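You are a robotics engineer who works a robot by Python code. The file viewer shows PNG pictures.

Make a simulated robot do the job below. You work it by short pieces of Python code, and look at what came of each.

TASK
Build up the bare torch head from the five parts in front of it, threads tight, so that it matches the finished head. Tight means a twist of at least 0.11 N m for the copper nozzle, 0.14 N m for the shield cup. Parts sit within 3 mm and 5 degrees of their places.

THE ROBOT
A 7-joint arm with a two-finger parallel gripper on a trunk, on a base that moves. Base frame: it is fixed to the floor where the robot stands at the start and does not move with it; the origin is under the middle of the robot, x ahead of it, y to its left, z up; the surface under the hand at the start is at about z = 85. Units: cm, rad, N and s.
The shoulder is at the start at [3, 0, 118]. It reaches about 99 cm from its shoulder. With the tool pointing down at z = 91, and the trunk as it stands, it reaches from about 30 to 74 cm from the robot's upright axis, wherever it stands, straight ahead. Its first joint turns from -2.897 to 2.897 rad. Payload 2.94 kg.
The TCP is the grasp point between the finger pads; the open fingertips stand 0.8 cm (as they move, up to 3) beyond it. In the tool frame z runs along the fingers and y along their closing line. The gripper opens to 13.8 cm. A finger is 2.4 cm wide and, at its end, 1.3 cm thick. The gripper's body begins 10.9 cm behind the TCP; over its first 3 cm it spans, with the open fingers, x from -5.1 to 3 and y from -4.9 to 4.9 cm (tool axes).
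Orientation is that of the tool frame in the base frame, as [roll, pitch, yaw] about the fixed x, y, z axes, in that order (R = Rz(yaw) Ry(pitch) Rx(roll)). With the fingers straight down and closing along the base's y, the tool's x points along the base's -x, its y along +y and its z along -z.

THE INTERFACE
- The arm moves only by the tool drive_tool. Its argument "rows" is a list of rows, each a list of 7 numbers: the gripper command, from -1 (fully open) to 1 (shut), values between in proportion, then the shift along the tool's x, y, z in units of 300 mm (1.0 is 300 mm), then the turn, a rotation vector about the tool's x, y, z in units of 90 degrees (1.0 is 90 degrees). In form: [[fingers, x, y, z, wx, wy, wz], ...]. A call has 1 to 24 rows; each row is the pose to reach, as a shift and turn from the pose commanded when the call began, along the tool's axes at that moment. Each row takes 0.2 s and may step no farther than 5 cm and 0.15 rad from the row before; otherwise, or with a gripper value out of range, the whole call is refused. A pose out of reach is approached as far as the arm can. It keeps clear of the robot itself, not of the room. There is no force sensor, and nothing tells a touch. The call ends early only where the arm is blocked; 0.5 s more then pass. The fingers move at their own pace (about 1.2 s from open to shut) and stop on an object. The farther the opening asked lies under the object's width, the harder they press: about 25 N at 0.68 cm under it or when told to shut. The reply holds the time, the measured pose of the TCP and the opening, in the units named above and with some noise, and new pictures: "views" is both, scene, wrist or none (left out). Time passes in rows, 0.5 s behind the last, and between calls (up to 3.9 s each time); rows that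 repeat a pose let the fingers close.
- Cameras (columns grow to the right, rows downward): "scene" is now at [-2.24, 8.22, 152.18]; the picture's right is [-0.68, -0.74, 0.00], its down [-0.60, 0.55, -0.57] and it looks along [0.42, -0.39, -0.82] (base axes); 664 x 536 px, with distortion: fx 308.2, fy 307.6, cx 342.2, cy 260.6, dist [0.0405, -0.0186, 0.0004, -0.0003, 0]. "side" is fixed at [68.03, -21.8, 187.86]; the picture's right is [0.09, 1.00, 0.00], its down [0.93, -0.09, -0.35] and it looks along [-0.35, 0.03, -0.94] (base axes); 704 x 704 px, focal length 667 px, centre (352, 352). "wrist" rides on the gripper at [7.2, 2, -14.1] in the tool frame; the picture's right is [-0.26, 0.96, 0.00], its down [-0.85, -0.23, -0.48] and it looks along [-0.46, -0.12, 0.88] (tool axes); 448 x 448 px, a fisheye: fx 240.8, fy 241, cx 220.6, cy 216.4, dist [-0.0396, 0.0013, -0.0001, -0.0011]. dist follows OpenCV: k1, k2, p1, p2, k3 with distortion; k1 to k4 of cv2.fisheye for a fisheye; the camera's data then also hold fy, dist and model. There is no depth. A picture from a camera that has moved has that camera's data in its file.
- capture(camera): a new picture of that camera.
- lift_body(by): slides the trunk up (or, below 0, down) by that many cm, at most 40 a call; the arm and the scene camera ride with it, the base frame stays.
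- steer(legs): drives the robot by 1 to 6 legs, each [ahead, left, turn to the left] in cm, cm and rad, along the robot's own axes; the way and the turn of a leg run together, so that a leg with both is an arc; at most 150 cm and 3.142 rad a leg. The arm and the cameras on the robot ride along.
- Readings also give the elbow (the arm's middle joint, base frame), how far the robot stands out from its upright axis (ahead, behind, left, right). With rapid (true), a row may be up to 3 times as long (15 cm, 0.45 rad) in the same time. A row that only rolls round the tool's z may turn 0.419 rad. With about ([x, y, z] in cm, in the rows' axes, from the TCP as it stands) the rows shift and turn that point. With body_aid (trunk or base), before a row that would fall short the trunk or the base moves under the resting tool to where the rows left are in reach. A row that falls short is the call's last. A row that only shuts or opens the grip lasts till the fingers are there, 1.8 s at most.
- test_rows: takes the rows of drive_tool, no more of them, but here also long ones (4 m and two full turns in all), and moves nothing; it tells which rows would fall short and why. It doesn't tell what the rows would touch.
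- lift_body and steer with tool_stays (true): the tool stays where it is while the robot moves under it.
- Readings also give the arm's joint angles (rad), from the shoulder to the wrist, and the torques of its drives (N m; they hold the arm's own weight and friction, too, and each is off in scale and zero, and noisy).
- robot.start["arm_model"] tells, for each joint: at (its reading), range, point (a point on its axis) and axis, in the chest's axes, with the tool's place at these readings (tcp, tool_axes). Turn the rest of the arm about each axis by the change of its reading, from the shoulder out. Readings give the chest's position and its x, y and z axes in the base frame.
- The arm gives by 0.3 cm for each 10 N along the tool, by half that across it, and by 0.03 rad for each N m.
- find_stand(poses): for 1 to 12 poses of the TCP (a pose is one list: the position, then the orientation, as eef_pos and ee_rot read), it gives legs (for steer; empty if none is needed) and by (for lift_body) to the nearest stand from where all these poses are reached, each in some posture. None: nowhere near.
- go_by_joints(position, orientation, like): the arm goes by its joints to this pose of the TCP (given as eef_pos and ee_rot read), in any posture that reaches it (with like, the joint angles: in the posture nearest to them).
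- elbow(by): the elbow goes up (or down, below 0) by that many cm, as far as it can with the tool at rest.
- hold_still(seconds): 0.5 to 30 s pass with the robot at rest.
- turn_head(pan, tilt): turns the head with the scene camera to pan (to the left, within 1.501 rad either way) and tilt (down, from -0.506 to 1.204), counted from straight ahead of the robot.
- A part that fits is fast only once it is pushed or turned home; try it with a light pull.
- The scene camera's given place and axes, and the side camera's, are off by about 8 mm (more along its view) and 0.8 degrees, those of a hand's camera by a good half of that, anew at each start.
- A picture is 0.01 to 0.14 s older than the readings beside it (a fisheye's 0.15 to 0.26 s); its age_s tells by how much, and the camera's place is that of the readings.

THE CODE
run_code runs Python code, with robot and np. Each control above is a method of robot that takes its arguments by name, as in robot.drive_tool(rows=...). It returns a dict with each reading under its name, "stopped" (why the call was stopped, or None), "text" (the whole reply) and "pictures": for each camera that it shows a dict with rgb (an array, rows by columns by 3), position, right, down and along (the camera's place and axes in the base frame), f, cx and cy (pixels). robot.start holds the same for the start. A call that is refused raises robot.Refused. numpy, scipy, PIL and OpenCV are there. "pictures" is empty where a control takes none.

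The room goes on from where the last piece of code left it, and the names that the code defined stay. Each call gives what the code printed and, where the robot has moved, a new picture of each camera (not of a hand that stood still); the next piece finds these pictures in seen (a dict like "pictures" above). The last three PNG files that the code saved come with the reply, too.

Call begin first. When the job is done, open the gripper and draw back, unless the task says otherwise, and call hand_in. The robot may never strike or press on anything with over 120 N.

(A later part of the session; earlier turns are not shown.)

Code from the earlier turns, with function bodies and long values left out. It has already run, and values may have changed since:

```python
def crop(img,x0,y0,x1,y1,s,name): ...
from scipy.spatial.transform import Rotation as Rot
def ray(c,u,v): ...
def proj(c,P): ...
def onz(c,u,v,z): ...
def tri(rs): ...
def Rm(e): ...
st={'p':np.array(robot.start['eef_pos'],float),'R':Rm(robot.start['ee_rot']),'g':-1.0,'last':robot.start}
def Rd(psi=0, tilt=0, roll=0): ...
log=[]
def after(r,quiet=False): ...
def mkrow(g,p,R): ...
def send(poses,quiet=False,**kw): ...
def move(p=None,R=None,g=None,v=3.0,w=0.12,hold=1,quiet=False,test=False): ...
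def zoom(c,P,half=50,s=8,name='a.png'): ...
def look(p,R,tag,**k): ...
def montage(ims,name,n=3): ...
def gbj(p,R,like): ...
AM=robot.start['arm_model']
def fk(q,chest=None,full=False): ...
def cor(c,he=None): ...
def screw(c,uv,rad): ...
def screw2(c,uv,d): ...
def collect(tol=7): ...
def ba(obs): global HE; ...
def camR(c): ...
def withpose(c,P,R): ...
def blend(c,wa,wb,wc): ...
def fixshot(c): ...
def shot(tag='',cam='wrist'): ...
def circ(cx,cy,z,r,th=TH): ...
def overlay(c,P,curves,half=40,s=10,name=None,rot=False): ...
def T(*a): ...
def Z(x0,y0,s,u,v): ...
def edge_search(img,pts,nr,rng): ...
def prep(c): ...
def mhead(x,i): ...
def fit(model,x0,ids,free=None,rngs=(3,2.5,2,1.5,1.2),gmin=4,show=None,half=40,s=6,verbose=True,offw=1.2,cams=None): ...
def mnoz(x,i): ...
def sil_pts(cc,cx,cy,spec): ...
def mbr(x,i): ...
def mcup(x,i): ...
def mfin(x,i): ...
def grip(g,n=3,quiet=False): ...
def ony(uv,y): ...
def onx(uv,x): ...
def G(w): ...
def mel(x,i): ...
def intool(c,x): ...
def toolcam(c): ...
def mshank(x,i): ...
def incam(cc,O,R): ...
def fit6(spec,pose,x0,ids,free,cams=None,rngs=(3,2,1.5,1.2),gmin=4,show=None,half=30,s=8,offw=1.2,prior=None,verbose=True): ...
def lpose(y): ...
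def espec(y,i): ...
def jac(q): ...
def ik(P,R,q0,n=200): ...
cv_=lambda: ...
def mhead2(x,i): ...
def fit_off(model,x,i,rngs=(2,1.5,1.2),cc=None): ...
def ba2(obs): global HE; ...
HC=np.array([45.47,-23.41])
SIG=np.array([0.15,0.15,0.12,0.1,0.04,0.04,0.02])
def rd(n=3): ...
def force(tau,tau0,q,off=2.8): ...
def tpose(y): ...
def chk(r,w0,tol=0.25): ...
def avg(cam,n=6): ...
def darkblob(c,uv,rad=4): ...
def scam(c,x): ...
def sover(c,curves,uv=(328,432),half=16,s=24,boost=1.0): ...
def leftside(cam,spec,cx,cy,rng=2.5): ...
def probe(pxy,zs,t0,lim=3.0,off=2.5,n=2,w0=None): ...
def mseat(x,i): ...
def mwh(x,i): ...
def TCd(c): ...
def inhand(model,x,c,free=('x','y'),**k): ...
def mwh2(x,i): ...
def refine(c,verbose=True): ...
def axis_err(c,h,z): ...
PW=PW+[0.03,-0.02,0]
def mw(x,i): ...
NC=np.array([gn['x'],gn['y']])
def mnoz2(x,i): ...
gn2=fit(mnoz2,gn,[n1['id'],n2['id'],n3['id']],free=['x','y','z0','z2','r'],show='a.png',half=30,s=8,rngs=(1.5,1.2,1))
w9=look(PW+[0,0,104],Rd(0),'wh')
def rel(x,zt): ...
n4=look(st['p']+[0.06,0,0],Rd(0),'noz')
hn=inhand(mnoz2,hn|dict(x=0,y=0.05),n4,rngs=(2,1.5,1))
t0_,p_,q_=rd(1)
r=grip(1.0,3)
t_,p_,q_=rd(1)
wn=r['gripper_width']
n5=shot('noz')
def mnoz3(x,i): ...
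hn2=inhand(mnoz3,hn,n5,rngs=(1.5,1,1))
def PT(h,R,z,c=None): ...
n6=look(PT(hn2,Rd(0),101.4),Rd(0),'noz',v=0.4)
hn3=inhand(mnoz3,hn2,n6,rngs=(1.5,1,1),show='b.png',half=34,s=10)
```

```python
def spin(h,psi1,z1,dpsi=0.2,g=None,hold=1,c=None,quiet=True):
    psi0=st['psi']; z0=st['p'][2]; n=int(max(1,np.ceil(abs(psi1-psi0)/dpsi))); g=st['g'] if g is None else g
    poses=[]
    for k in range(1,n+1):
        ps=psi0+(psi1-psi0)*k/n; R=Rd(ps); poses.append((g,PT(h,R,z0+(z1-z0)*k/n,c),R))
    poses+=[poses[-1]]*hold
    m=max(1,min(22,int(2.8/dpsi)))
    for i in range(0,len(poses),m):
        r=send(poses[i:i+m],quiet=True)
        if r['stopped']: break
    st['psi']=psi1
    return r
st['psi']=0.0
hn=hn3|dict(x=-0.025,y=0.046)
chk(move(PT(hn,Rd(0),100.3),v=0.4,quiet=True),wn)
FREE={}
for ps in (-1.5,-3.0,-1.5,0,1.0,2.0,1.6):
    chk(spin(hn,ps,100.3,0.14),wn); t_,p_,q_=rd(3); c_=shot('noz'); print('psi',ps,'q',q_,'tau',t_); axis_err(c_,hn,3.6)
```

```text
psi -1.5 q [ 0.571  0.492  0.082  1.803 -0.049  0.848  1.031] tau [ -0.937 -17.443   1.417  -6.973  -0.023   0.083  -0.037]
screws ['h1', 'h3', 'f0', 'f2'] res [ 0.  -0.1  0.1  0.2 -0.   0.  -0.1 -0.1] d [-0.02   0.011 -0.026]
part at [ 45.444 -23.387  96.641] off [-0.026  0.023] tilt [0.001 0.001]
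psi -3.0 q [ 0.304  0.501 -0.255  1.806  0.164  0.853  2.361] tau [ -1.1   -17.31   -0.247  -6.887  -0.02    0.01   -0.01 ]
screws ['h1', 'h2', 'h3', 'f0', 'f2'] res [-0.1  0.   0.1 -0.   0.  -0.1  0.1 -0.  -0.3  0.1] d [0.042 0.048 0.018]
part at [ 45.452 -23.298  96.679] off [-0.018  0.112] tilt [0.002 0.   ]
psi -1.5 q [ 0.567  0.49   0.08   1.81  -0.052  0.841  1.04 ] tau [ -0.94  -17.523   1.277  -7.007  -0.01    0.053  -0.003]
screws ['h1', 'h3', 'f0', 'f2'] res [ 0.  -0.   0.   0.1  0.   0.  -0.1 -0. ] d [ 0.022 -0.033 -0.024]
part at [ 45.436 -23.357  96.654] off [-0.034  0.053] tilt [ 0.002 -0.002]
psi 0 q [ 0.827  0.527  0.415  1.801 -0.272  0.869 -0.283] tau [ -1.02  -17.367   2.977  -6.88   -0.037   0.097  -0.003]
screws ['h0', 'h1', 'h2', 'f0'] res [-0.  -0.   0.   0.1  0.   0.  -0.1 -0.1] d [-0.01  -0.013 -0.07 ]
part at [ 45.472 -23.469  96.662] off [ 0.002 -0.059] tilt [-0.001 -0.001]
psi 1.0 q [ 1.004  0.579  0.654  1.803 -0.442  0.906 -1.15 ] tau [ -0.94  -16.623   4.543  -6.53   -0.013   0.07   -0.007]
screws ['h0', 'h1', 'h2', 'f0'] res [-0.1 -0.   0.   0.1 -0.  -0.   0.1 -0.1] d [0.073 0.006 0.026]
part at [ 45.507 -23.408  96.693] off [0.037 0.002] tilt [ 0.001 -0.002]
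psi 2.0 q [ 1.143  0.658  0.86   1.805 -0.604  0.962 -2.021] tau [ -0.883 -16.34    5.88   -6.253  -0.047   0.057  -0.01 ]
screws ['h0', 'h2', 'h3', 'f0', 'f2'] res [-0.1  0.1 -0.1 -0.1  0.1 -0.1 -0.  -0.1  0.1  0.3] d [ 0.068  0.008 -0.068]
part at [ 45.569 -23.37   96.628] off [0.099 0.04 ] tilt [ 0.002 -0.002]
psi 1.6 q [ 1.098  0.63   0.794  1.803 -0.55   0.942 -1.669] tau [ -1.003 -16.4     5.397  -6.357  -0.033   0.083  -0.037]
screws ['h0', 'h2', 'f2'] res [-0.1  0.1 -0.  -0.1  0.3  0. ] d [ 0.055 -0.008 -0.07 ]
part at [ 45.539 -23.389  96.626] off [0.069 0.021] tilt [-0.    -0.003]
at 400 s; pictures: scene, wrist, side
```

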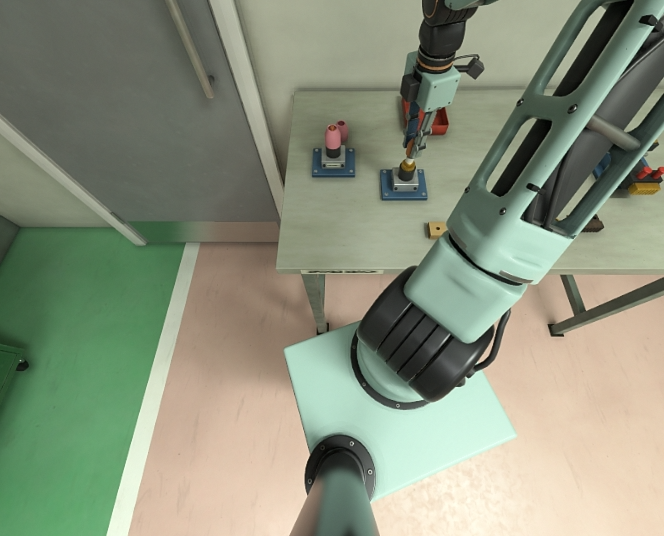

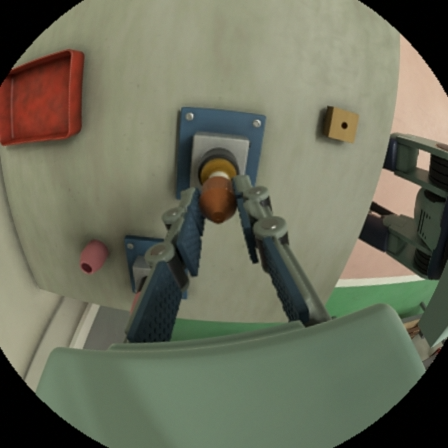

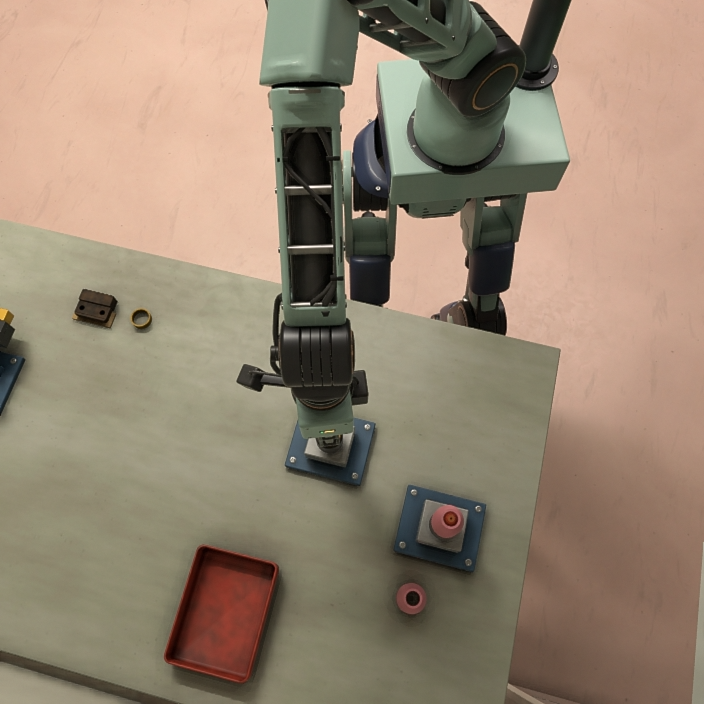

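```python
def feats(q):
    R=np.eye(3); Rs=[]; ax=[]
    for i in range(7):
        a=np.array(AM['axis'][i]);a=a/np.linalg.norm(a); ax.append(R@a); R=R@Rot.from_rotvec(a*(q[i]-AM['at'][i])).as_matrix(); Rs.append(R)
    return [np.r_[1,np.concatenate([np.cross(Rs[j].T,[0,0,1.])@ax[i] for j in range(i,7)])] for i in range(7)]
def fitgrav():
    global GW
    Q=np.array([L[2]['joint angles'] for L in log]); Tq=np.array([L[2]['joint torques'] for L in log]); FF=[feats(q) for q in Q]; GW=[]
    w=np.ones(len(Q))
    for it in range(8):
        GW=[];E=[]
        for i in range(7):
            X=np.array([f[i] for f in FF]); W=np.linalg.solve((X*w[:,None]).T@X+1e-4*np.eye(X.shape[1]),(X*w[:,None]).T@Tq[:,i]); GW.append(W); E.append((Tq[:,i]-X@W)/SIG[i])
        E=np.array(E).T; m=np.sqrt((E**2).mean(1)); w=np.where(m<(4 if it<3 else 1.9),1,0.0001)
    print(len(Q),(w==1).sum(),(E[w==1]*SIG).std(0))
def grav(q): return np.array([f@W for f,W in zip(feats(q),GW)])
fitgrav()
def FT(n=2,off=3.0):
    t_,p_,q_=rd(n); t0=grav(q_); return force(t_,t0,q_,off),t_[6]-t0[6],p_,q_
print(FT(3))
HCc=HC-[0.025,0.04]; hc=dict(x=-0.04,y=-0.005)
def down(h,zs,lim=3.0,n=1):
    for z in zs:
        r=move(PT(h,Rd(st['psi']),z,HCc),v=0.25,quiet=True); F,t7,p_,q_=FT(n); print(round(z,2),'pos',p_,'F',F.round(1),'t7',round(t7,3),'w',st['last']['gripper_width'])
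        if r['stopped'] or np.linalg.norm(F)>lim: return False
    return True
down(hc,[99.8,99.55,99.35,99.1,98.7,98.3,98.1,97.95,97.85,97.75,97.65,97.55,97.45,97.35,97.25,97.15])
n7=shot('noz'); overlay(n7,np.r_[HC,96],cv_()[2:],40,11,'a.png')
```

```text
405 263 [0.154 0.212 0.128 0.138 0.029 0.04  0.025]
(array([ 0.037, -0.022, -0.563]), np.float64(-0.010319357284994064), array([ 45.55, -23.33, 100.31]), array([ 1.098,  0.63 ,  0.794,  1.803, -0.55 ,  0.942, -1.669]))
99.8 pos [ 45.45 -23.34  99.91] F [ 0.  -0.1 -0.7] t7 -0.049 w 2.64
99.55 pos [ 45.45 -23.41  99.43] F [ 0.1 -0.1 -0.7] t7 -0.0 w 2.64
99.35 pos [ 45.49 -23.36  99.34] F [ 0.1 -0.2 -0.6] t7 -0.011 w 2.64
99.1 pos [ 45.49 -23.39  99.04] F [ 0.1 -0.  -0.9] t7 -0.031 w 2.64
98.7 pos [ 45.49 -23.4   98.69] F [ 0.1 -0.1 -1. ] t7 0.01 w 2.64
98.3 pos [ 45.42 -23.36  98.09] F [ 0.1  0.  -0.9] t7 0.02 w 2.64
98.1 pos [ 45.49 -23.38  98.03] F [ 0.1 -0.2 -1.1] t7 -0.02 w 2.64
97.95 pos [ 45.4  -23.39  97.91] F [-0.  -0.1 -1. ] t7 -0.012 w 2.64
97.85 pos [ 45.47 -23.45  97.76] F [ 0.   0.  -0.6] t7 0.02 w 2.64
97.75 pos [ 45.47 -23.46  97.71] F [-0.  -0.1 -0.3] t7 -0.01 w 2.64
97.65 pos [ 45.52 -23.35  97.7 ] F [1.1 0.6 0.2] t7 -0.021 w 2.64
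97.55 pos [ 45.52 -23.42  97.42] F [ 0.3  0.4 -0.5] t7 0.03 w 2.64
97.45 pos [ 45.41 -23.43  97.47] F [ 0.1  0.  -0.7] t7 -0.04 w 2.64
97.35 pos [ 45.44 -23.39  97.21] F [ 0.5  0.6 -1.1] t7 -0.02 w 2.64
97.25 pos [ 45.44 -23.39  97.21] F [ 2.2  1.5 -0.2] t7 0.008 w 2.64
97.15 pos [ 45.44 -23.39  97.21] F [0.9 2.5 2.6] t7 -0.0 w 2.64
at 419 s; pictures: scene, wrist, side, a.png
```

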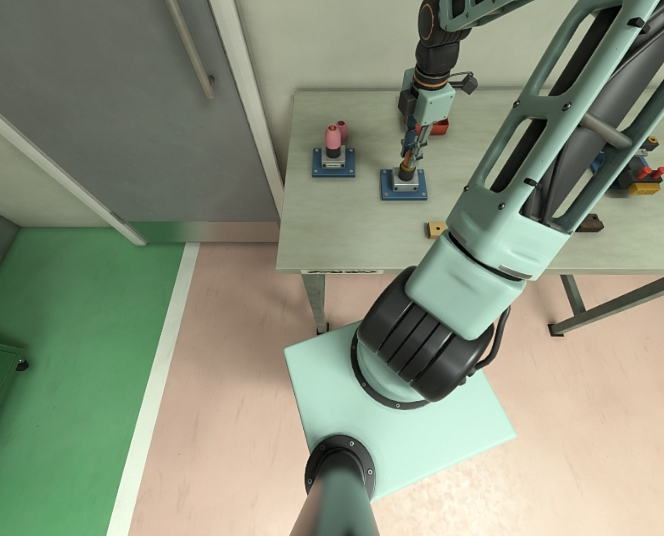

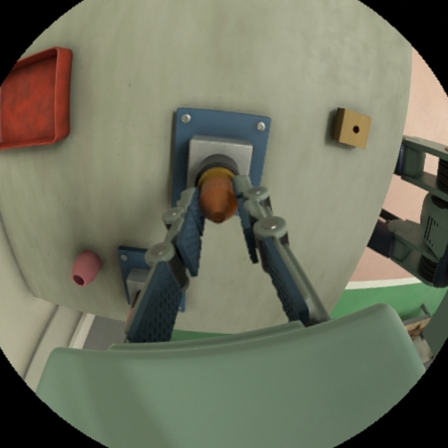

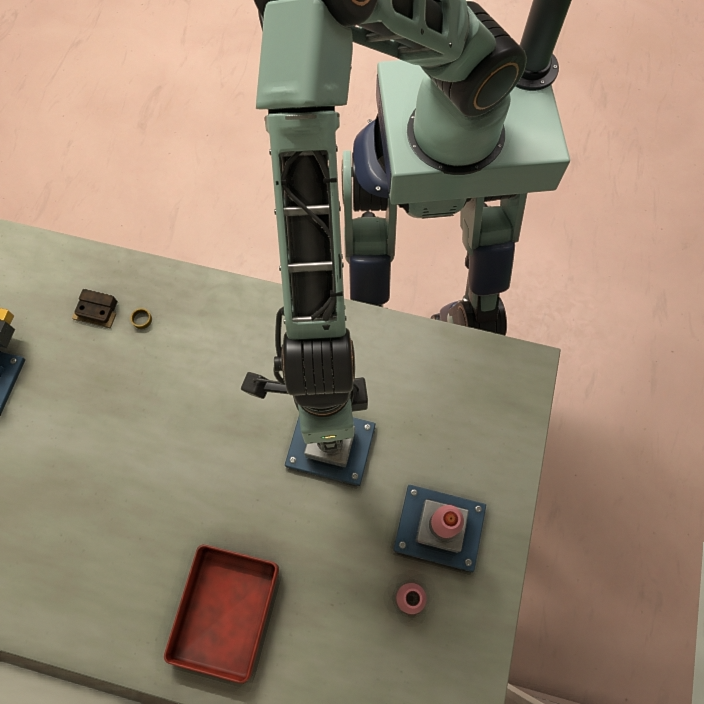

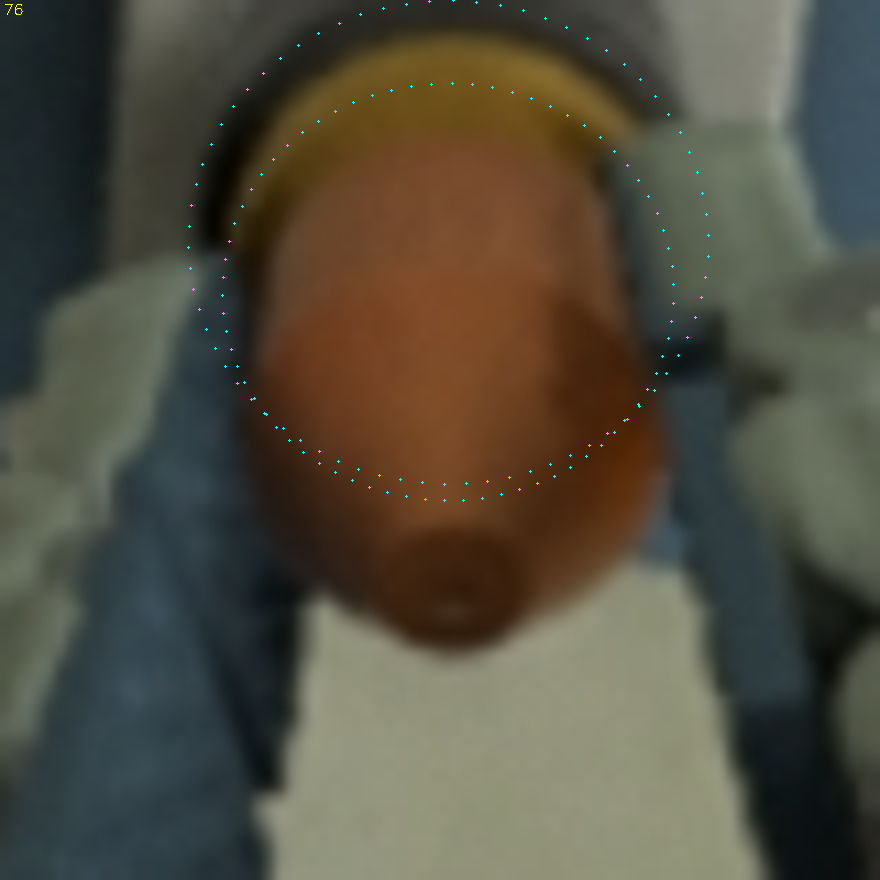

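```python
TL=[]
def turn(h,psi_end,step=0.35,Fz=2.0,tlim=0.09,n=1,zmin=0,w0=None):
    global HCc
    z=st['p'][2]; sg=np.sign(psi_end-st['psi'])
    while (psi_end-st['psi'])*sg>1e-6:
        ps=st['psi']+sg*min(step,abs(psi_end-st['psi']))
        r=spin(h,ps,z,0.18,c=HCc); F,t7,p_,q_=FT(n); F=F+[0,0,0.6]
        yaw=np.arctan2(-Rm(st['last']['ee_rot'])[0,1],Rm(st['last']['ee_rot'])[1,1]); lag=(yaw-ps+np.pi)%(2*np.pi)-np.pi
        TL.append((ps,z,F,t7)); print('psi %.2f z %.2f zm %.2f z0 %.2f'%(ps,z,p_[2],z+F[2]/24),'F',F.round(1),'t7 %.3f lag %.3f'%(t7,lag),'w',st['last']['gripper_width'],'q7',q_[6],'c',HCc-HC)
        if r['stopped'] or abs(t7)>tlim or np.linalg.norm(F)>14: return False
        HCc=HCc+np.clip(F[:2]/45*0.4,-0.04,0.04); z=max(zmin,z+np.clip((F[2]-Fz)/24*0.5,-0.06,0.08))
    return True
HCc=HCc+[0.01,0.03]
turn(hc,-3.2)
```

```text
psi 1.25 z 97.15 zm 97.20 z0 97.32 F [0.9 0.7 4.1] t7 0.016 lag -0.003 w 2.64 q7 -1.34 c [-0.015 -0.01 ]
psi 0.90 z 97.19 zm 97.19 z0 97.34 F [ 2.4 -0.1  3.4] t7 0.027 lag 0.003 w 2.64 q7 -1.051 c [-0.007 -0.004]
psi 0.55 z 97.22 zm 97.18 z0 97.26 F [ 2.4 -0.8  0.8] t7 -0.013 lag 0.003 w 2.64 q7 -0.756 c [ 0.014 -0.005]
psi 0.20 z 97.20 zm 97.23 z0 97.23 F [ 0.4 -0.3  0.7] t7 -0.090 lag -0.002 w 2.64 q7 -0.461 c [ 0.035 -0.012]
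at 424 s; pictures: scene, wrist, side
```

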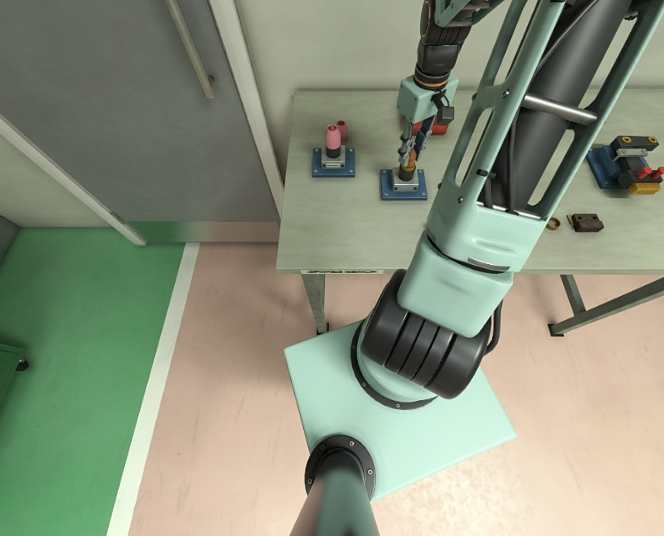

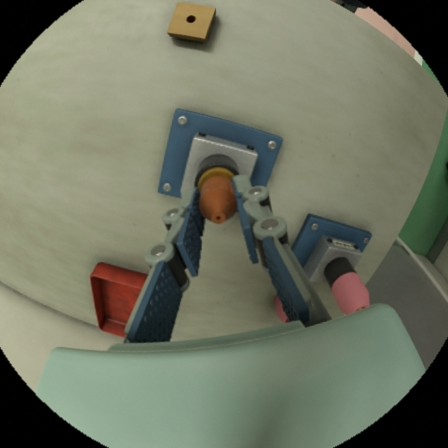

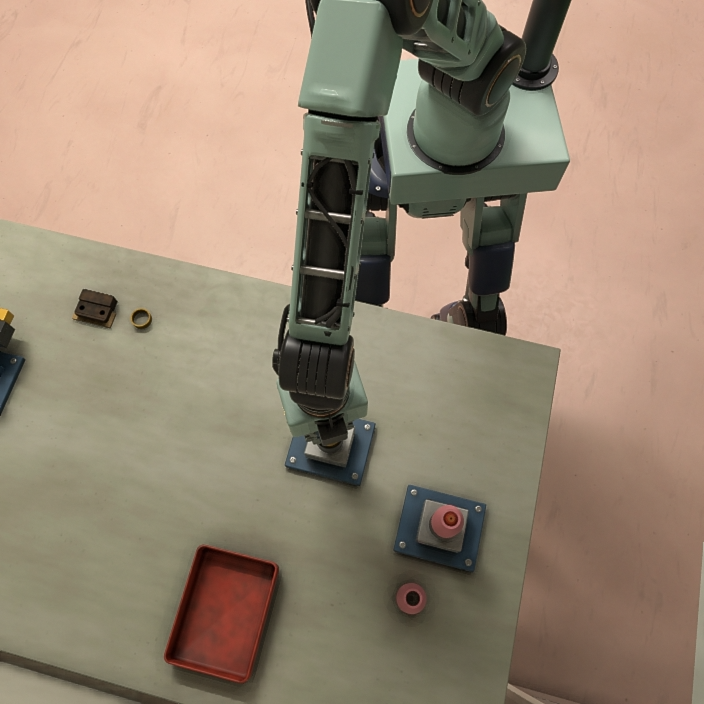

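```python
F,t7,p_,q_=FT(6); print(F,t7)
if abs(t7)<0.05: turn(hc,-3.2,n=3,tlim=0.08)
```

```text
[ 0.09  -0.237 -0.186] -0.032031093133650504
psi -0.15 z 97.20 zm 97.22 z0 97.24 F [-0.5 -2.8  1. ] t7 -0.031 lag -0.001 w 2.64 q7 -0.15 c [ 0.035 -0.012]
psi -0.50 z 97.18 zm 97.22 z0 97.20 F [-0.1 -0.1  0.5] t7 -0.063 lag 0.000 w 2.64 q7 0.143 c [ 0.03  -0.037]
psi -0.85 z 97.15 zm 97.21 z0 97.28 F [-0.  -0.1  3.3] t7 -0.031 lag 0.002 w 2.64 q7 0.438 c [ 0.029 -0.037]
psi -1.20 z 97.17 zm 97.25 z0 97.21 F [-0.2 -0.2  1. ] t7 -0.060 lag 0.001 w 2.64 q7 0.737 c [ 0.029 -0.038]
psi -1.55 z 97.15 zm 97.24 z0 97.18 F [-0.1  0.3  0.6] t7 -0.062 lag 0.000 w 2.64 q7 1.047 c [ 0.027 -0.041]
psi -1.90 z 97.12 zm 97.23 z0 97.27 F [-0.1  0.5  3.6] t7 -0.052 lag 0.001 w 2.64 q7 1.34 c [ 0.026 -0.038]
psi -2.25 z 97.16 zm 97.32 z0 97.19 F [-0.2  0.1  0.7] t7 -0.057 lag 0.001 w 2.64 q7 1.639 c [ 0.026 -0.034]
psi -2.60 z 97.13 zm 97.31 z0 97.16 F [-0.2  0.2  0.8] t7 -0.058 lag 0.003 w 2.64 q7 1.934 c [ 0.024 -0.033]
psi -2.95 z 97.10 zm 97.31 z0 97.25 F [0.2 0.4 3.6] t7 0.011 lag 0.003 w 2.64 q7 2.248 c [ 0.022 -0.031]
psi -3.20 z 97.14 zm 97.30 z0 97.28 F [ 0.1 -0.   3.5] t7 0.018 lag -0.001 w 2.64 q7 2.461 c [ 0.023 -0.028]
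at 449 s; pictures: scene, wrist, side
```

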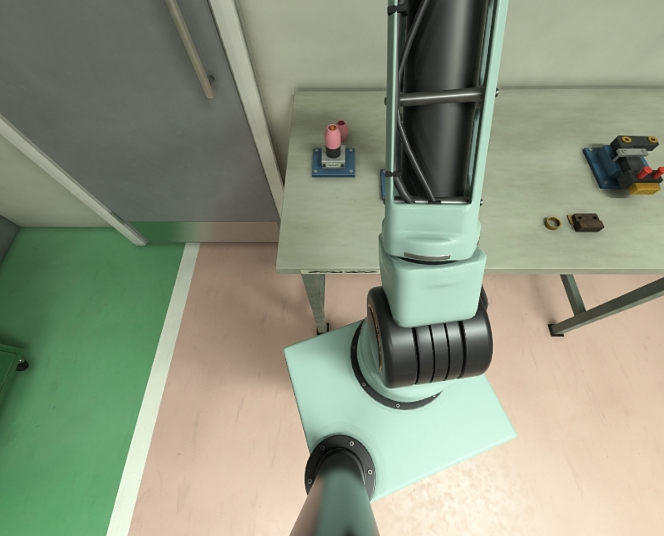

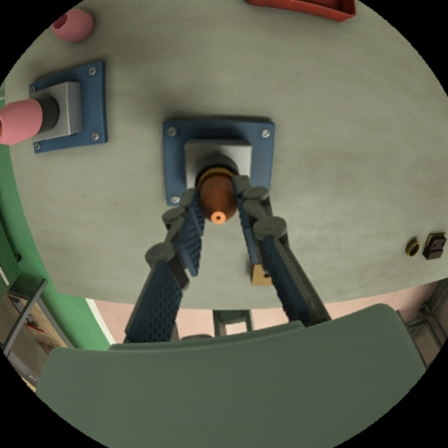

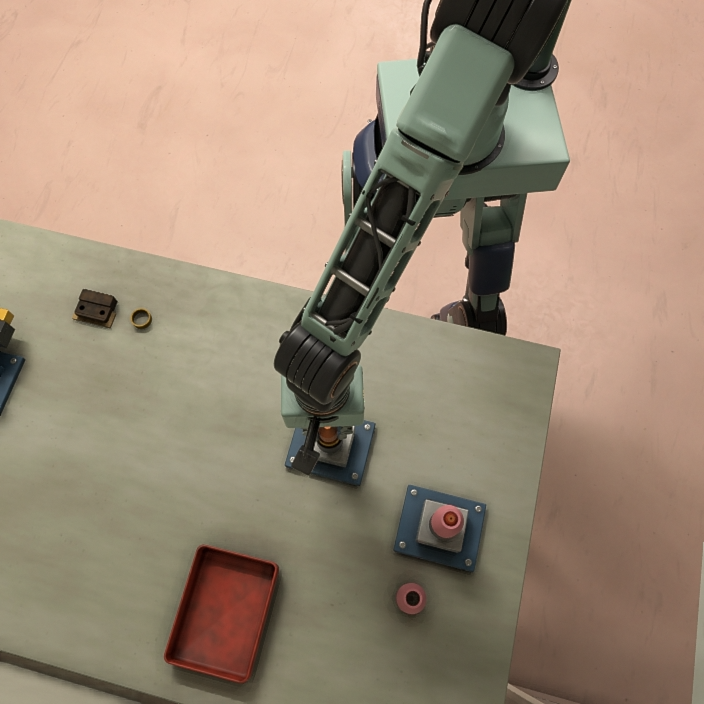

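```python
down(hc,[97.25,97.35,97.45],lim=6,n=3)
c_=shot('noz'); P_,R_=refine(c_); print(P_)
down(hc,[97.25,97.15],lim=6,n=3)
c_=shot('noz'); P_,R_=refine(c_); print(P_); hx=inhand(mnoz3,hn,c_,rngs=(1.5,1,1),show='b.png',half=34,s=10)
P_,R_=refine(n7); print('start',P_)
```

```text
97.25 pos [ 45.52 -23.45  97.3 ] F [-0.2 -0.2 -2.7] t7 -0.026 w 2.64
97.35 pos [ 45.52 -23.45  97.3 ] F [-0.7  0.3 -5.9] t7 -0.019 w 2.64
97.45 pos [ 45.53 -23.45  97.3 ] F [-1.2  0.5 -9. ] t7 0.014 w 2.64
screws ['h2', 'h3', 'f0', 'f2'] res [-0.1 -0.1  0.1  0.1  0.1 -0.2 -0.2  0.2] d [-0.059  0.053 -0.096]
[ 45.45  -23.383  97.184]
97.25 pos [ 45.53 -23.45  97.3 ] F [-0.9  0.4 -2.9] t7 0.034 w 2.64
97.15 pos [ 45.52 -23.45  97.3 ] F [-0.3  0.1  0.3] t7 0.028 w 2.64
screws ['h2', 'h3', 'f0', 'f2'] res [-0.  -0.1  0.1  0.1  0.1 -0.1 -0.2  0.2] d [-0.062  0.061 -0.005]
[ 45.446 -23.375  97.171]
{'x': -0.008, 'y': 0.049, 'z0': -3.573, 'z1': -1.15, 'r': 1.344, 'z2': 0.736, 'r2': 0.453} rms 0.27 off [[-0.0, -0.0]]
screws ['h0', 'h2', 'f2'] res [-0.   0.1 -0.1 -0.1  0.1  0.1] d [0.058 0.034 0.026]
start [ 45.526 -23.339  97.243]
at 459 s; pictures: scene, wrist, side, b.png
```

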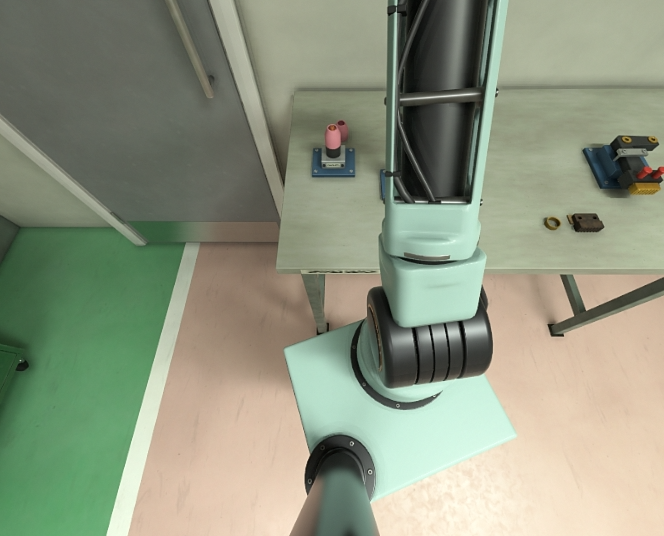

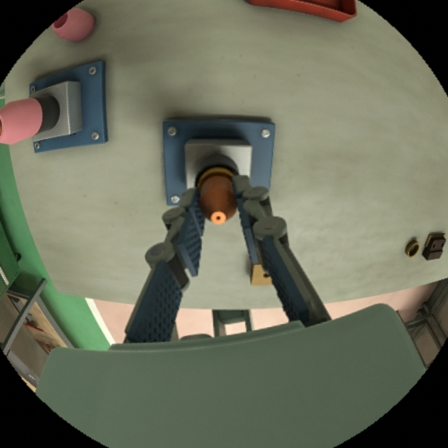

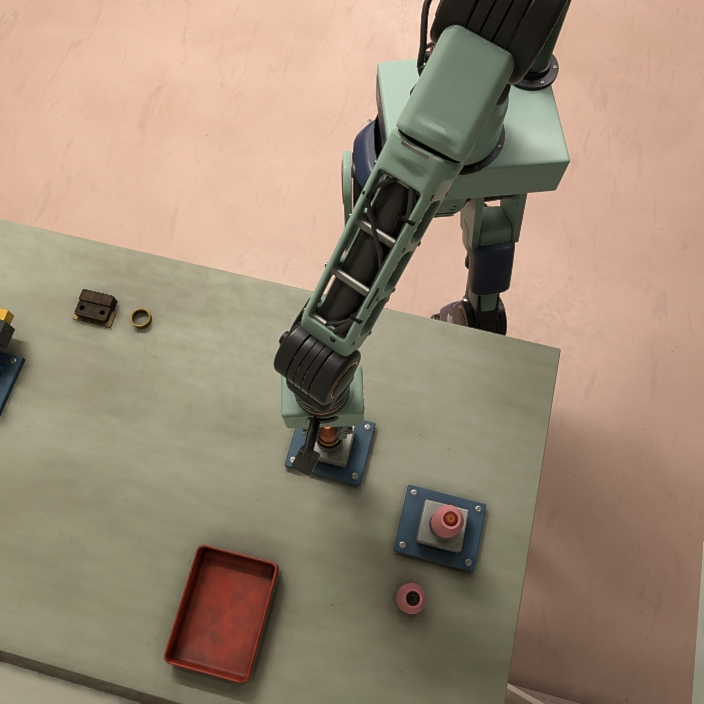

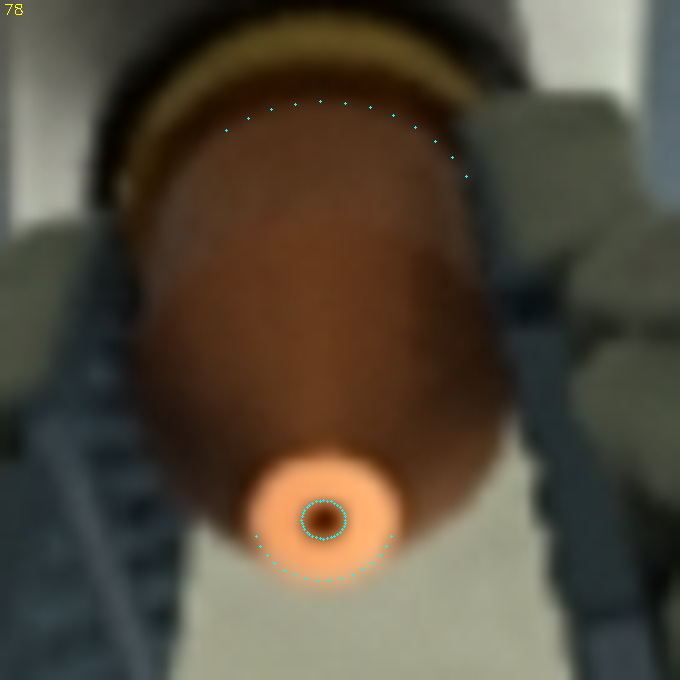

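```python
h0=dict(x=0,y=0)
def regrip(w,psi,z):
    grip(G(w+0.45),2,True); grip(G(w+1.6),2,True)
    spin(h0,psi,z,0.3,c=HCc,hold=2); rd(1)
    grip(G(w+0.5),2,True); grip(G(w+0.05),2,True); grip(G(w-0.35),2,True); r=grip(1.0,3,True); F,t7,p_,q_=FT(2); print('regrip w',r['gripper_width'],'F',F.round(1),'t7',round(t7,3),'q7',q_[6])
regrip(2.7,2.0,97.15)
turn(h0,-3.2,step=0.3,n=3,tlim=0.085,Fz=1.5)
```

```text
regrip w 2.66 F [-0.  -0.1  0.2] t7 -0.007 q7 -1.991
psi 1.70 z 97.15 zm 97.20 z0 97.20 F [0.3 0.1 1.1] t7 -0.047 lag 0.003 w 2.66 q7 -1.728 c [ 0.025 -0.028]
psi 1.40 z 97.14 zm 97.20 z0 97.28 F [-0.   0.   3.4] t7 0.022 lag -0.002 w 2.66 q7 -1.473 c [ 0.027 -0.027]
psi 1.10 z 97.18 zm 97.20 z0 97.21 F [ 0.  -0.1  0.6] t7 -0.048 lag 0.002 w 2.66 q7 -1.225 c [ 0.027 -0.027]
psi 0.80 z 97.16 zm 97.19 z0 97.19 F [ 0.1 -0.2  0.6] t7 -0.028 lag -0.001 w 2.66 q7 -0.97 c [ 0.027 -0.028]
psi 0.50 z 97.15 zm 97.04 z0 97.16 F [ 0.1 -0.1  0.4] t7 -0.063 lag 0.002 w 2.66 q7 -0.719 c [ 0.028 -0.029]
psi 0.20 z 97.12 zm 97.03 z0 97.27 F [ 0.4 -0.4  3.4] t7 -0.018 lag 0.004 w 2.66 q7 -0.452 c [ 0.029 -0.03 ]
psi -0.10 z 97.16 zm 97.03 z0 97.22 F [ 2.7 -1.1  1.3] t7 -0.008 lag -0.002 w 2.66 q7 -0.197 c [ 0.032 -0.034]
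psi -0.40 z 97.16 zm 97.02 z0 97.20 F [ 0.7 -0.5  1. ] t7 -0.020 lag 0.006 w 2.66 q7 0.049 c [ 0.056 -0.044]
psi -0.70 z 97.15 zm 97.01 z0 97.18 F [-0.1  0.2  0.9] t7 -0.060 lag 0.001 w 2.66 q7 0.311 c [ 0.062 -0.048]
psi -1.00 z 97.14 zm 97.01 z0 97.16 F [-0.  -0.1  0.7] t7 -0.034 lag 0.004 w 2.66 q7 0.562 c [ 0.061 -0.047]
psi -1.30 z 97.12 zm 97.00 z0 97.15 F [-0.2  0.1  0.8] t7 -0.050 lag -0.001 w 2.66 q7 0.836 c [ 0.061 -0.047]
psi -1.60 z 97.10 zm 97.00 z0 97.24 F [-0.2 -0.2  3.4] t7 -0.021 lag -0.003 w 2.66 q7 1.091 c [ 0.06  -0.047]
psi -1.90 z 97.14 zm 96.99 z0 97.18 F [-0.  -0.3  0.8] t7 -0.027 lag 0.002 w 2.66 q7 1.342 c [ 0.058 -0.048]
psi -2.20 z 97.13 zm 96.99 z0 97.17 F [-1.1 -2.5  1.1] t7 0.002 lag -0.003 w 2.66 q7 1.602 c [ 0.058 -0.051]
psi -2.50 z 97.12 zm 97.10 z0 97.15 F [0.1 0.2 0.6] t7 -0.045 lag 0.003 w 2.66 q7 1.85 c [ 0.048 -0.073]
psi -2.80 z 97.10 zm 97.10 z0 97.14 F [ 0.  -0.1  0.9] t7 -0.007 lag -0.001 w 2.66 q7 2.119 c [ 0.049 -0.071]
psi -3.10 z 97.09 zm 97.10 z0 97.12 F [0.2 0.4 0.9] t7 -0.031 lag 0.000 w 2.66 q7 2.372 c [ 0.049 -0.072]
psi -3.20 z 97.08 zm 97.09 z0 97.10 F [-0.   0.   0.7] t7 -0.036 lag 0.001 w 2.66 q7 2.456 c [ 0.051 -0.069]
at 510 s; pictures: scene, wrist, side
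```

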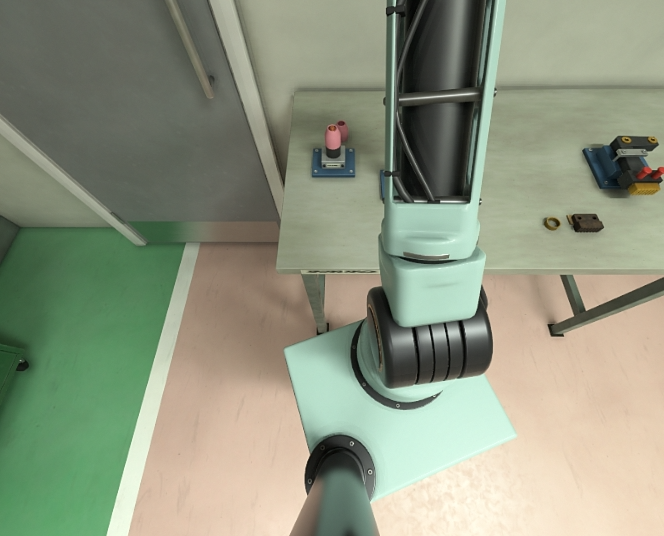

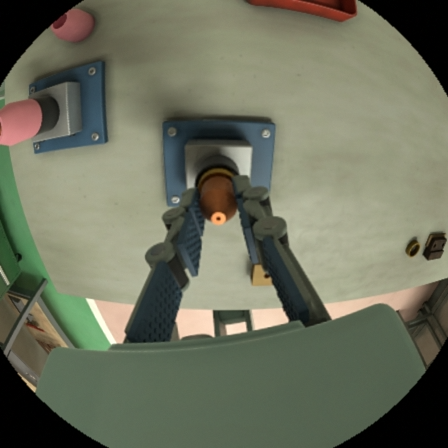

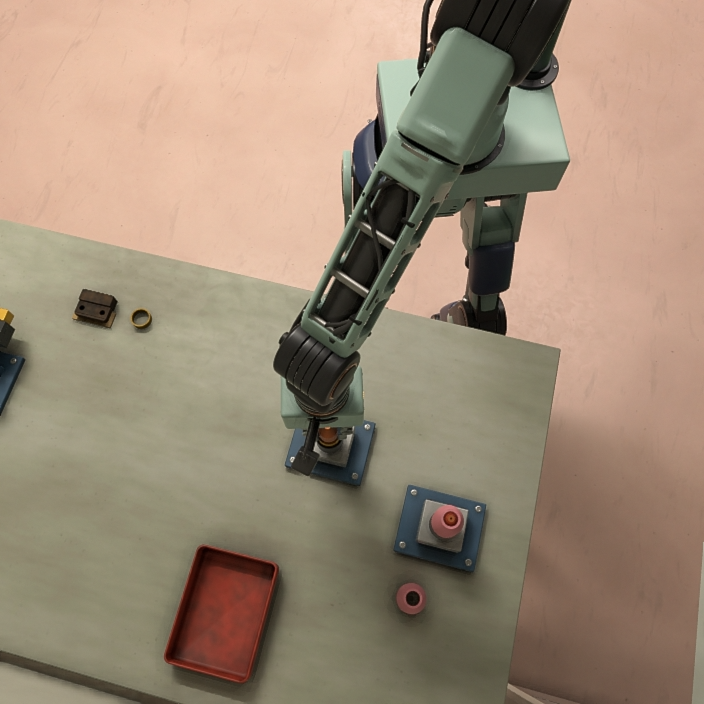

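```python
HCc=HC+[0.04,-0.045]
regrip(2.7,2.0,97.08)
ok=turn(h0,-3.2,step=0.25,n=3,tlim=0.085,Fz=1.2); print(ok)
```

```text
regrip w 2.64 F [-0.3  0.  -0.3] t7 0.005 q7 -1.984
psi 1.75 z 97.08 zm 97.04 z0 97.12 F [0.2 0.  0.9] t7 -0.024 lag 0.003 w 2.64 q7 -1.77 c [ 0.04  -0.045]
psi 1.50 z 97.07 zm 97.04 z0 97.12 F [0.8 2.7 1. ] t7 0.020 lag 0.002 w 2.64 q7 -1.562 c [ 0.042 -0.045]
psi 1.25 z 97.07 zm 97.04 z0 97.10 F [0.2 0.1 0.8] t7 -0.045 lag -0.001 w 2.64 q7 -1.347 c [ 0.049 -0.02 ]
psi 1.00 z 97.06 zm 97.13 z0 97.10 F [ 0.2 -0.2  0.9] t7 -0.028 lag 0.001 w 2.64 q7 -1.134 c [ 0.05 -0.02]
psi 0.75 z 97.05 zm 97.13 z0 97.08 F [0.2 0.2 0.6] t7 -0.032 lag 0.007 w 2.64 q7 -0.93 c [ 0.052 -0.021]
psi 0.50 z 97.04 zm 97.13 z0 97.07 F [ 0.  -0.2  0.8] t7 -0.050 lag 0.005 w 2.64 q7 -0.7 c [ 0.053 -0.019]
psi 0.25 z 97.03 zm 97.12 z0 97.07 F [-0.  -0.3  0.9] t7 -0.038 lag 0.001 w 2.64 q7 -0.487 c [ 0.054 -0.021]
psi 0.00 z 97.02 zm 97.05 z0 97.16 F [ 0.2 -0.1  3.2] t7 -0.037 lag 0.001 w 2.64 q7 -0.278 c [ 0.053 -0.024]
psi -0.25 z 97.07 zm 97.05 z0 97.10 F [ 0.  -0.4  0.8] t7 -0.057 lag 0.003 w 2.64 q7 -0.068 c [ 0.055 -0.024]
psi -0.50 z 97.06 zm 97.04 z0 97.10 F [ 2.2 -0.7  0.9] t7 0.002 lag 0.002 w 2.64 q7 0.143 c [ 0.056 -0.028]
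psi -0.75 z 97.05 zm 97.04 z0 97.08 F [-0.2 -0.2  0.6] t7 -0.040 lag 0.000 w 2.64 q7 0.358 c [ 0.076 -0.035]
psi -1.00 z 97.04 zm 97.04 z0 97.06 F [-0.1  0.1  0.6] t7 -0.052 lag 0.002 w 2.64 q7 0.567 c [ 0.074 -0.037]
psi -1.25 z 97.03 zm 97.03 z0 97.06 F [-0.3 -0.   0.7] t7 -0.044 lag 0.002 w 2.64 q7 0.78 c [ 0.072 -0.035]
psi -1.50 z 97.02 zm 97.03 z0 97.06 F [-0.4 -0.6  1. ] t7 -0.015 lag 0.002 w 2.64 q7 1.016 c [ 0.07  -0.036]
psi -1.75 z 97.01 zm 97.03 z0 97.05 F [-1.1 -2.4  0.8] t7 0.044 lag 0.001 w 2.64 q7 1.223 c [ 0.067 -0.041]
psi -2.00 z 97.00 zm 97.02 z0 97.13 F [-1.8 -3.   3. ] t7 0.021 lag -0.001 w 2.64 q7 1.438 c [ 0.057 -0.062]
psi -2.25 z 97.04 zm 97.02 z0 97.07 F [-0.   0.2  0.6] t7 -0.041 lag 0.002 w 2.64 q7 1.644 c [ 0.041 -0.089]
psi -2.50 z 97.03 zm 97.01 z0 97.05 F [-0.2  0.1  0.5] t7 -0.041 lag 0.003 w 2.64 q7 1.854 c [ 0.041 -0.087]
psi -2.75 z 97.02 zm 97.01 z0 97.05 F [0.1 0.1 0.9] t7 -0.012 lag 0.005 w 2.64 q7 2.065 c [ 0.04  -0.086]
psi -3.00 z 97.01 zm 96.99 z0 97.04 F [-0.1  0.3  0.8] t7 -0.033 lag 0.000 w 2.64 q7 2.279 c [ 0.04  -0.085]
psi -3.20 z 97.00 zm 96.98 z0 97.04 F [0.2 0.3 0.8] t7 -0.029 lag 0.004 w 2.64 q7 2.445 c [ 0.04  -0.083]
True
at 568 s; pictures: scene, wrist, side
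```

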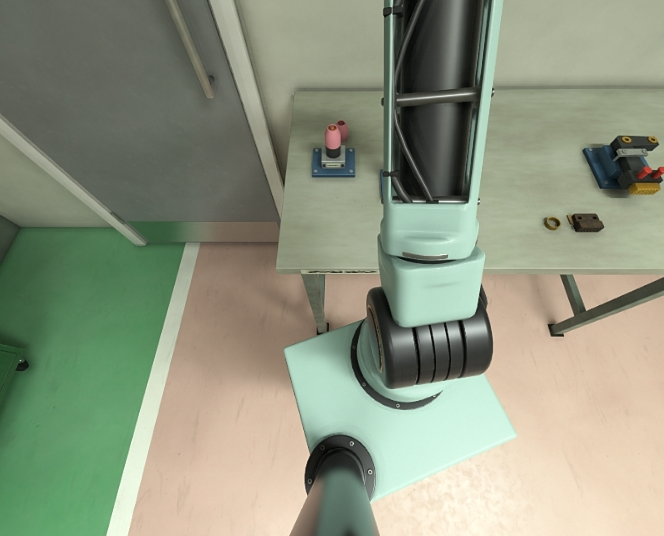

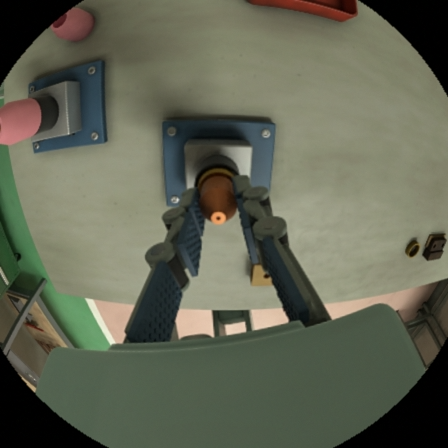

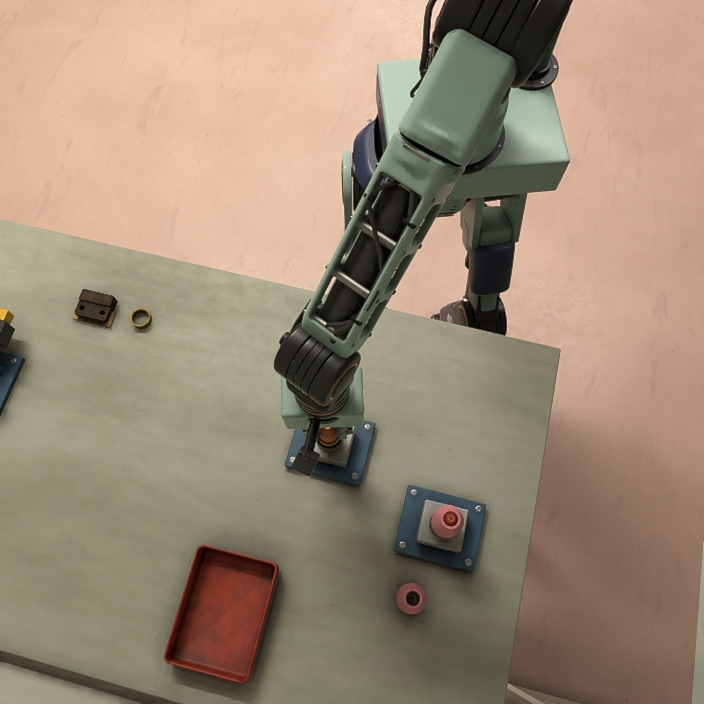

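```python
HCc=HC+[0.05,-0.045]
regrip(2.7,2.0,97.0)
ok=turn(h0,-3.2,step=0.2,n=3,tlim=0.085,Fz=1.2); print(ok)
```

```text
regrip w 2.67 F [-0.1  0.   0.4] t7 -0.001 q7 -1.983
psi 1.80 z 97.00 zm 96.96 z0 97.05 F [0.  0.2 1.1] t7 -0.025 lag 0.003 w 2.67 q7 -1.813 c [ 0.05  -0.045]
psi 1.60 z 97.00 zm 96.96 z0 97.03 F [-0.1  0.1  0.9] t7 -0.018 lag -0.000 w 2.67 q7 -1.642 c [ 0.05  -0.044]
psi 1.40 z 96.99 zm 96.94 z0 97.02 F [ 0.1 -0.   0.6] t7 -0.024 lag 0.004 w 2.67 q7 -1.475 c [ 0.049 -0.043]
psi 1.20 z 96.98 zm 96.94 z0 97.00 F [-0.1  0.4  0.6] t7 -0.037 lag 0.003 w 2.67 q7 -1.306 c [ 0.05  -0.043]
psi 1.00 z 96.97 zm 96.94 z0 97.00 F [ 0.  -0.2  0.9] t7 -0.021 lag 0.004 w 2.67 q7 -1.14 c [ 0.05 -0.04]
psi 0.80 z 96.96 zm 96.94 z0 96.98 F [0.2 0.2 0.6] t7 -0.016 lag 0.006 w 2.67 q7 -0.955 c [ 0.05  -0.041]
psi 0.60 z 96.95 zm 96.94 z0 97.09 F [-0.2 -0.2  3.5] t7 0.010 lag 0.005 w 2.67 q7 -0.789 c [ 0.052 -0.04 ]
psi 0.40 z 96.99 zm 96.93 z0 97.02 F [-0.  -0.2  0.7] t7 -0.019 lag 0.006 w 2.67 q7 -0.618 c [ 0.05  -0.041]
psi 0.20 z 96.98 zm 96.93 z0 97.02 F [0.2 0.3 0.8] t7 -0.015 lag 0.006 w 2.67 q7 -0.452 c [ 0.05  -0.043]
psi 0.00 z 96.97 zm 96.93 z0 96.99 F [-0.1  0.   0.4] t7 -0.034 lag 0.003 w 2.67 q7 -0.281 c [ 0.051 -0.041]
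psi -0.20 z 96.96 zm 96.93 z0 97.00 F [0.  0.1 1. ] t7 -0.046 lag 0.004 w 2.67 q7 -0.115 c [ 0.05 -0.04]
psi -0.40 z 96.95 zm 96.93 z0 96.98 F [-0.  -0.1  0.6] t7 -0.026 lag 0.002 w 2.67 q7 0.056 c [ 0.05 -0.04]
psi -0.60 z 96.94 zm 96.92 z0 96.97 F [-0.   0.1  0.6] t7 -0.017 lag 0.003 w 2.67 q7 0.223 c [ 0.05 -0.04]
psi -0.80 z 96.93 zm 96.92 z0 97.07 F [0.3 0.5 3.4] t7 -0.020 lag 0.002 w 2.67 q7 0.391 c [ 0.05 -0.04]
psi -1.00 z 96.97 zm 96.92 z0 97.00 F [-0.1 -0.2  0.5] t7 -0.042 lag 0.005 w 2.67 q7 0.576 c [ 0.052 -0.035]
psi -1.20 z 96.96 zm 96.92 z0 96.99 F [-0.   0.1  0.8] t7 0.062 lag 0.005 w 2.67 q7 0.744 c [ 0.052 -0.037]
psi -1.40 z 96.95 zm 96.91 z0 96.97 F [0.  0.1 0.5] t7 0.117 lag 0.006 w 2.67 q7 0.913 c [ 0.052 -0.036]
False
at 617 s; pictures: scene, wrist, side
```

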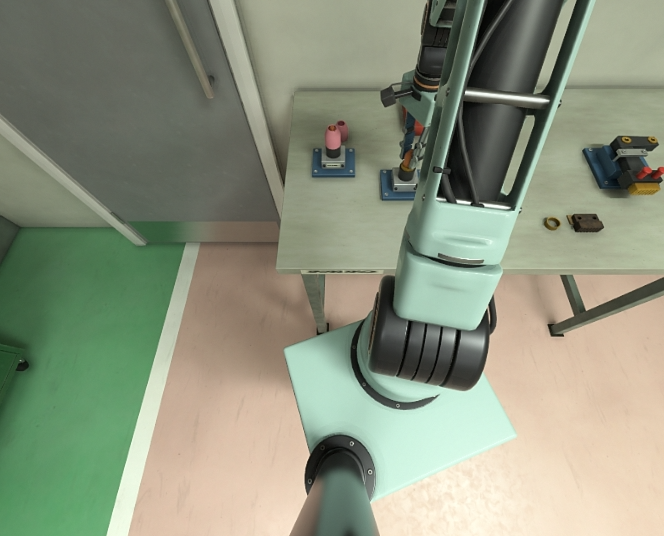

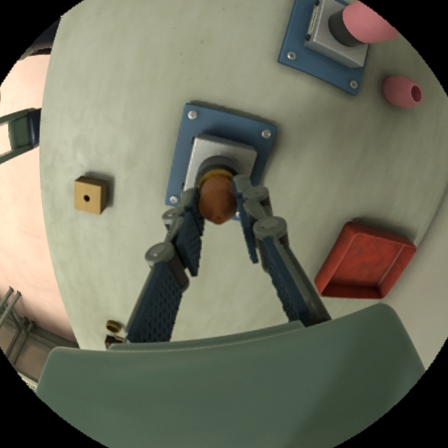

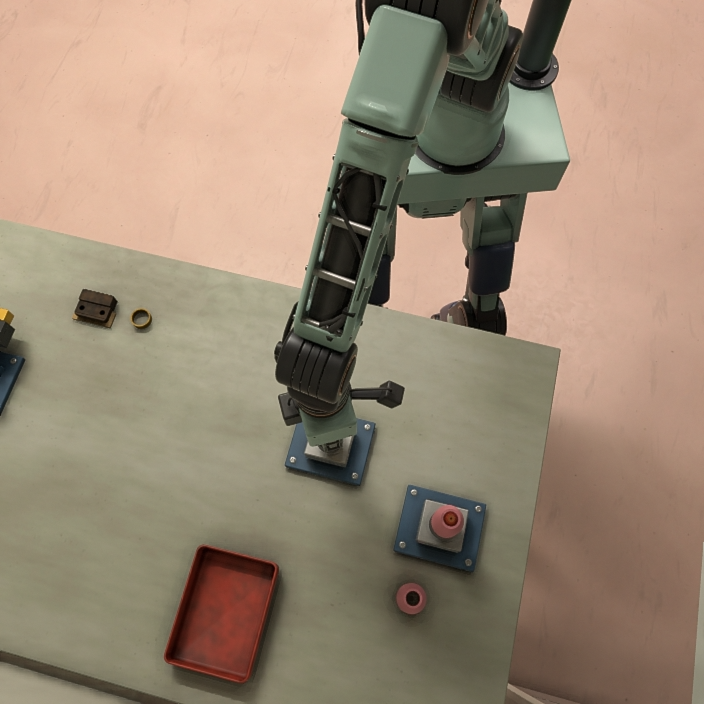

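```python
F,t7,p_,q_=FT(8); print(F,t7)
ok=turn(h0,st['psi']-0.56,step=0.08,n=8,tlim=0.195,Fz=0.7); print(ok)
```

```text
[-0.013 -0.094 -0.057] 0.11177716015788038
psi -1.48 z 96.95 zm 96.91 z0 96.98 F [-0.2 -0.2  0.8] t7 0.163 lag 0.007 w 2.67 q7 0.979 c [ 0.052 -0.036]
psi -1.56 z 96.95 zm 96.91 z0 96.99 F [-0.1 -0.6  0.8] t7 0.263 lag 0.012 w 2.67 q7 1.044 c [ 0.05  -0.038]
False
at 630 s; pictures: scene, wrist, side
```

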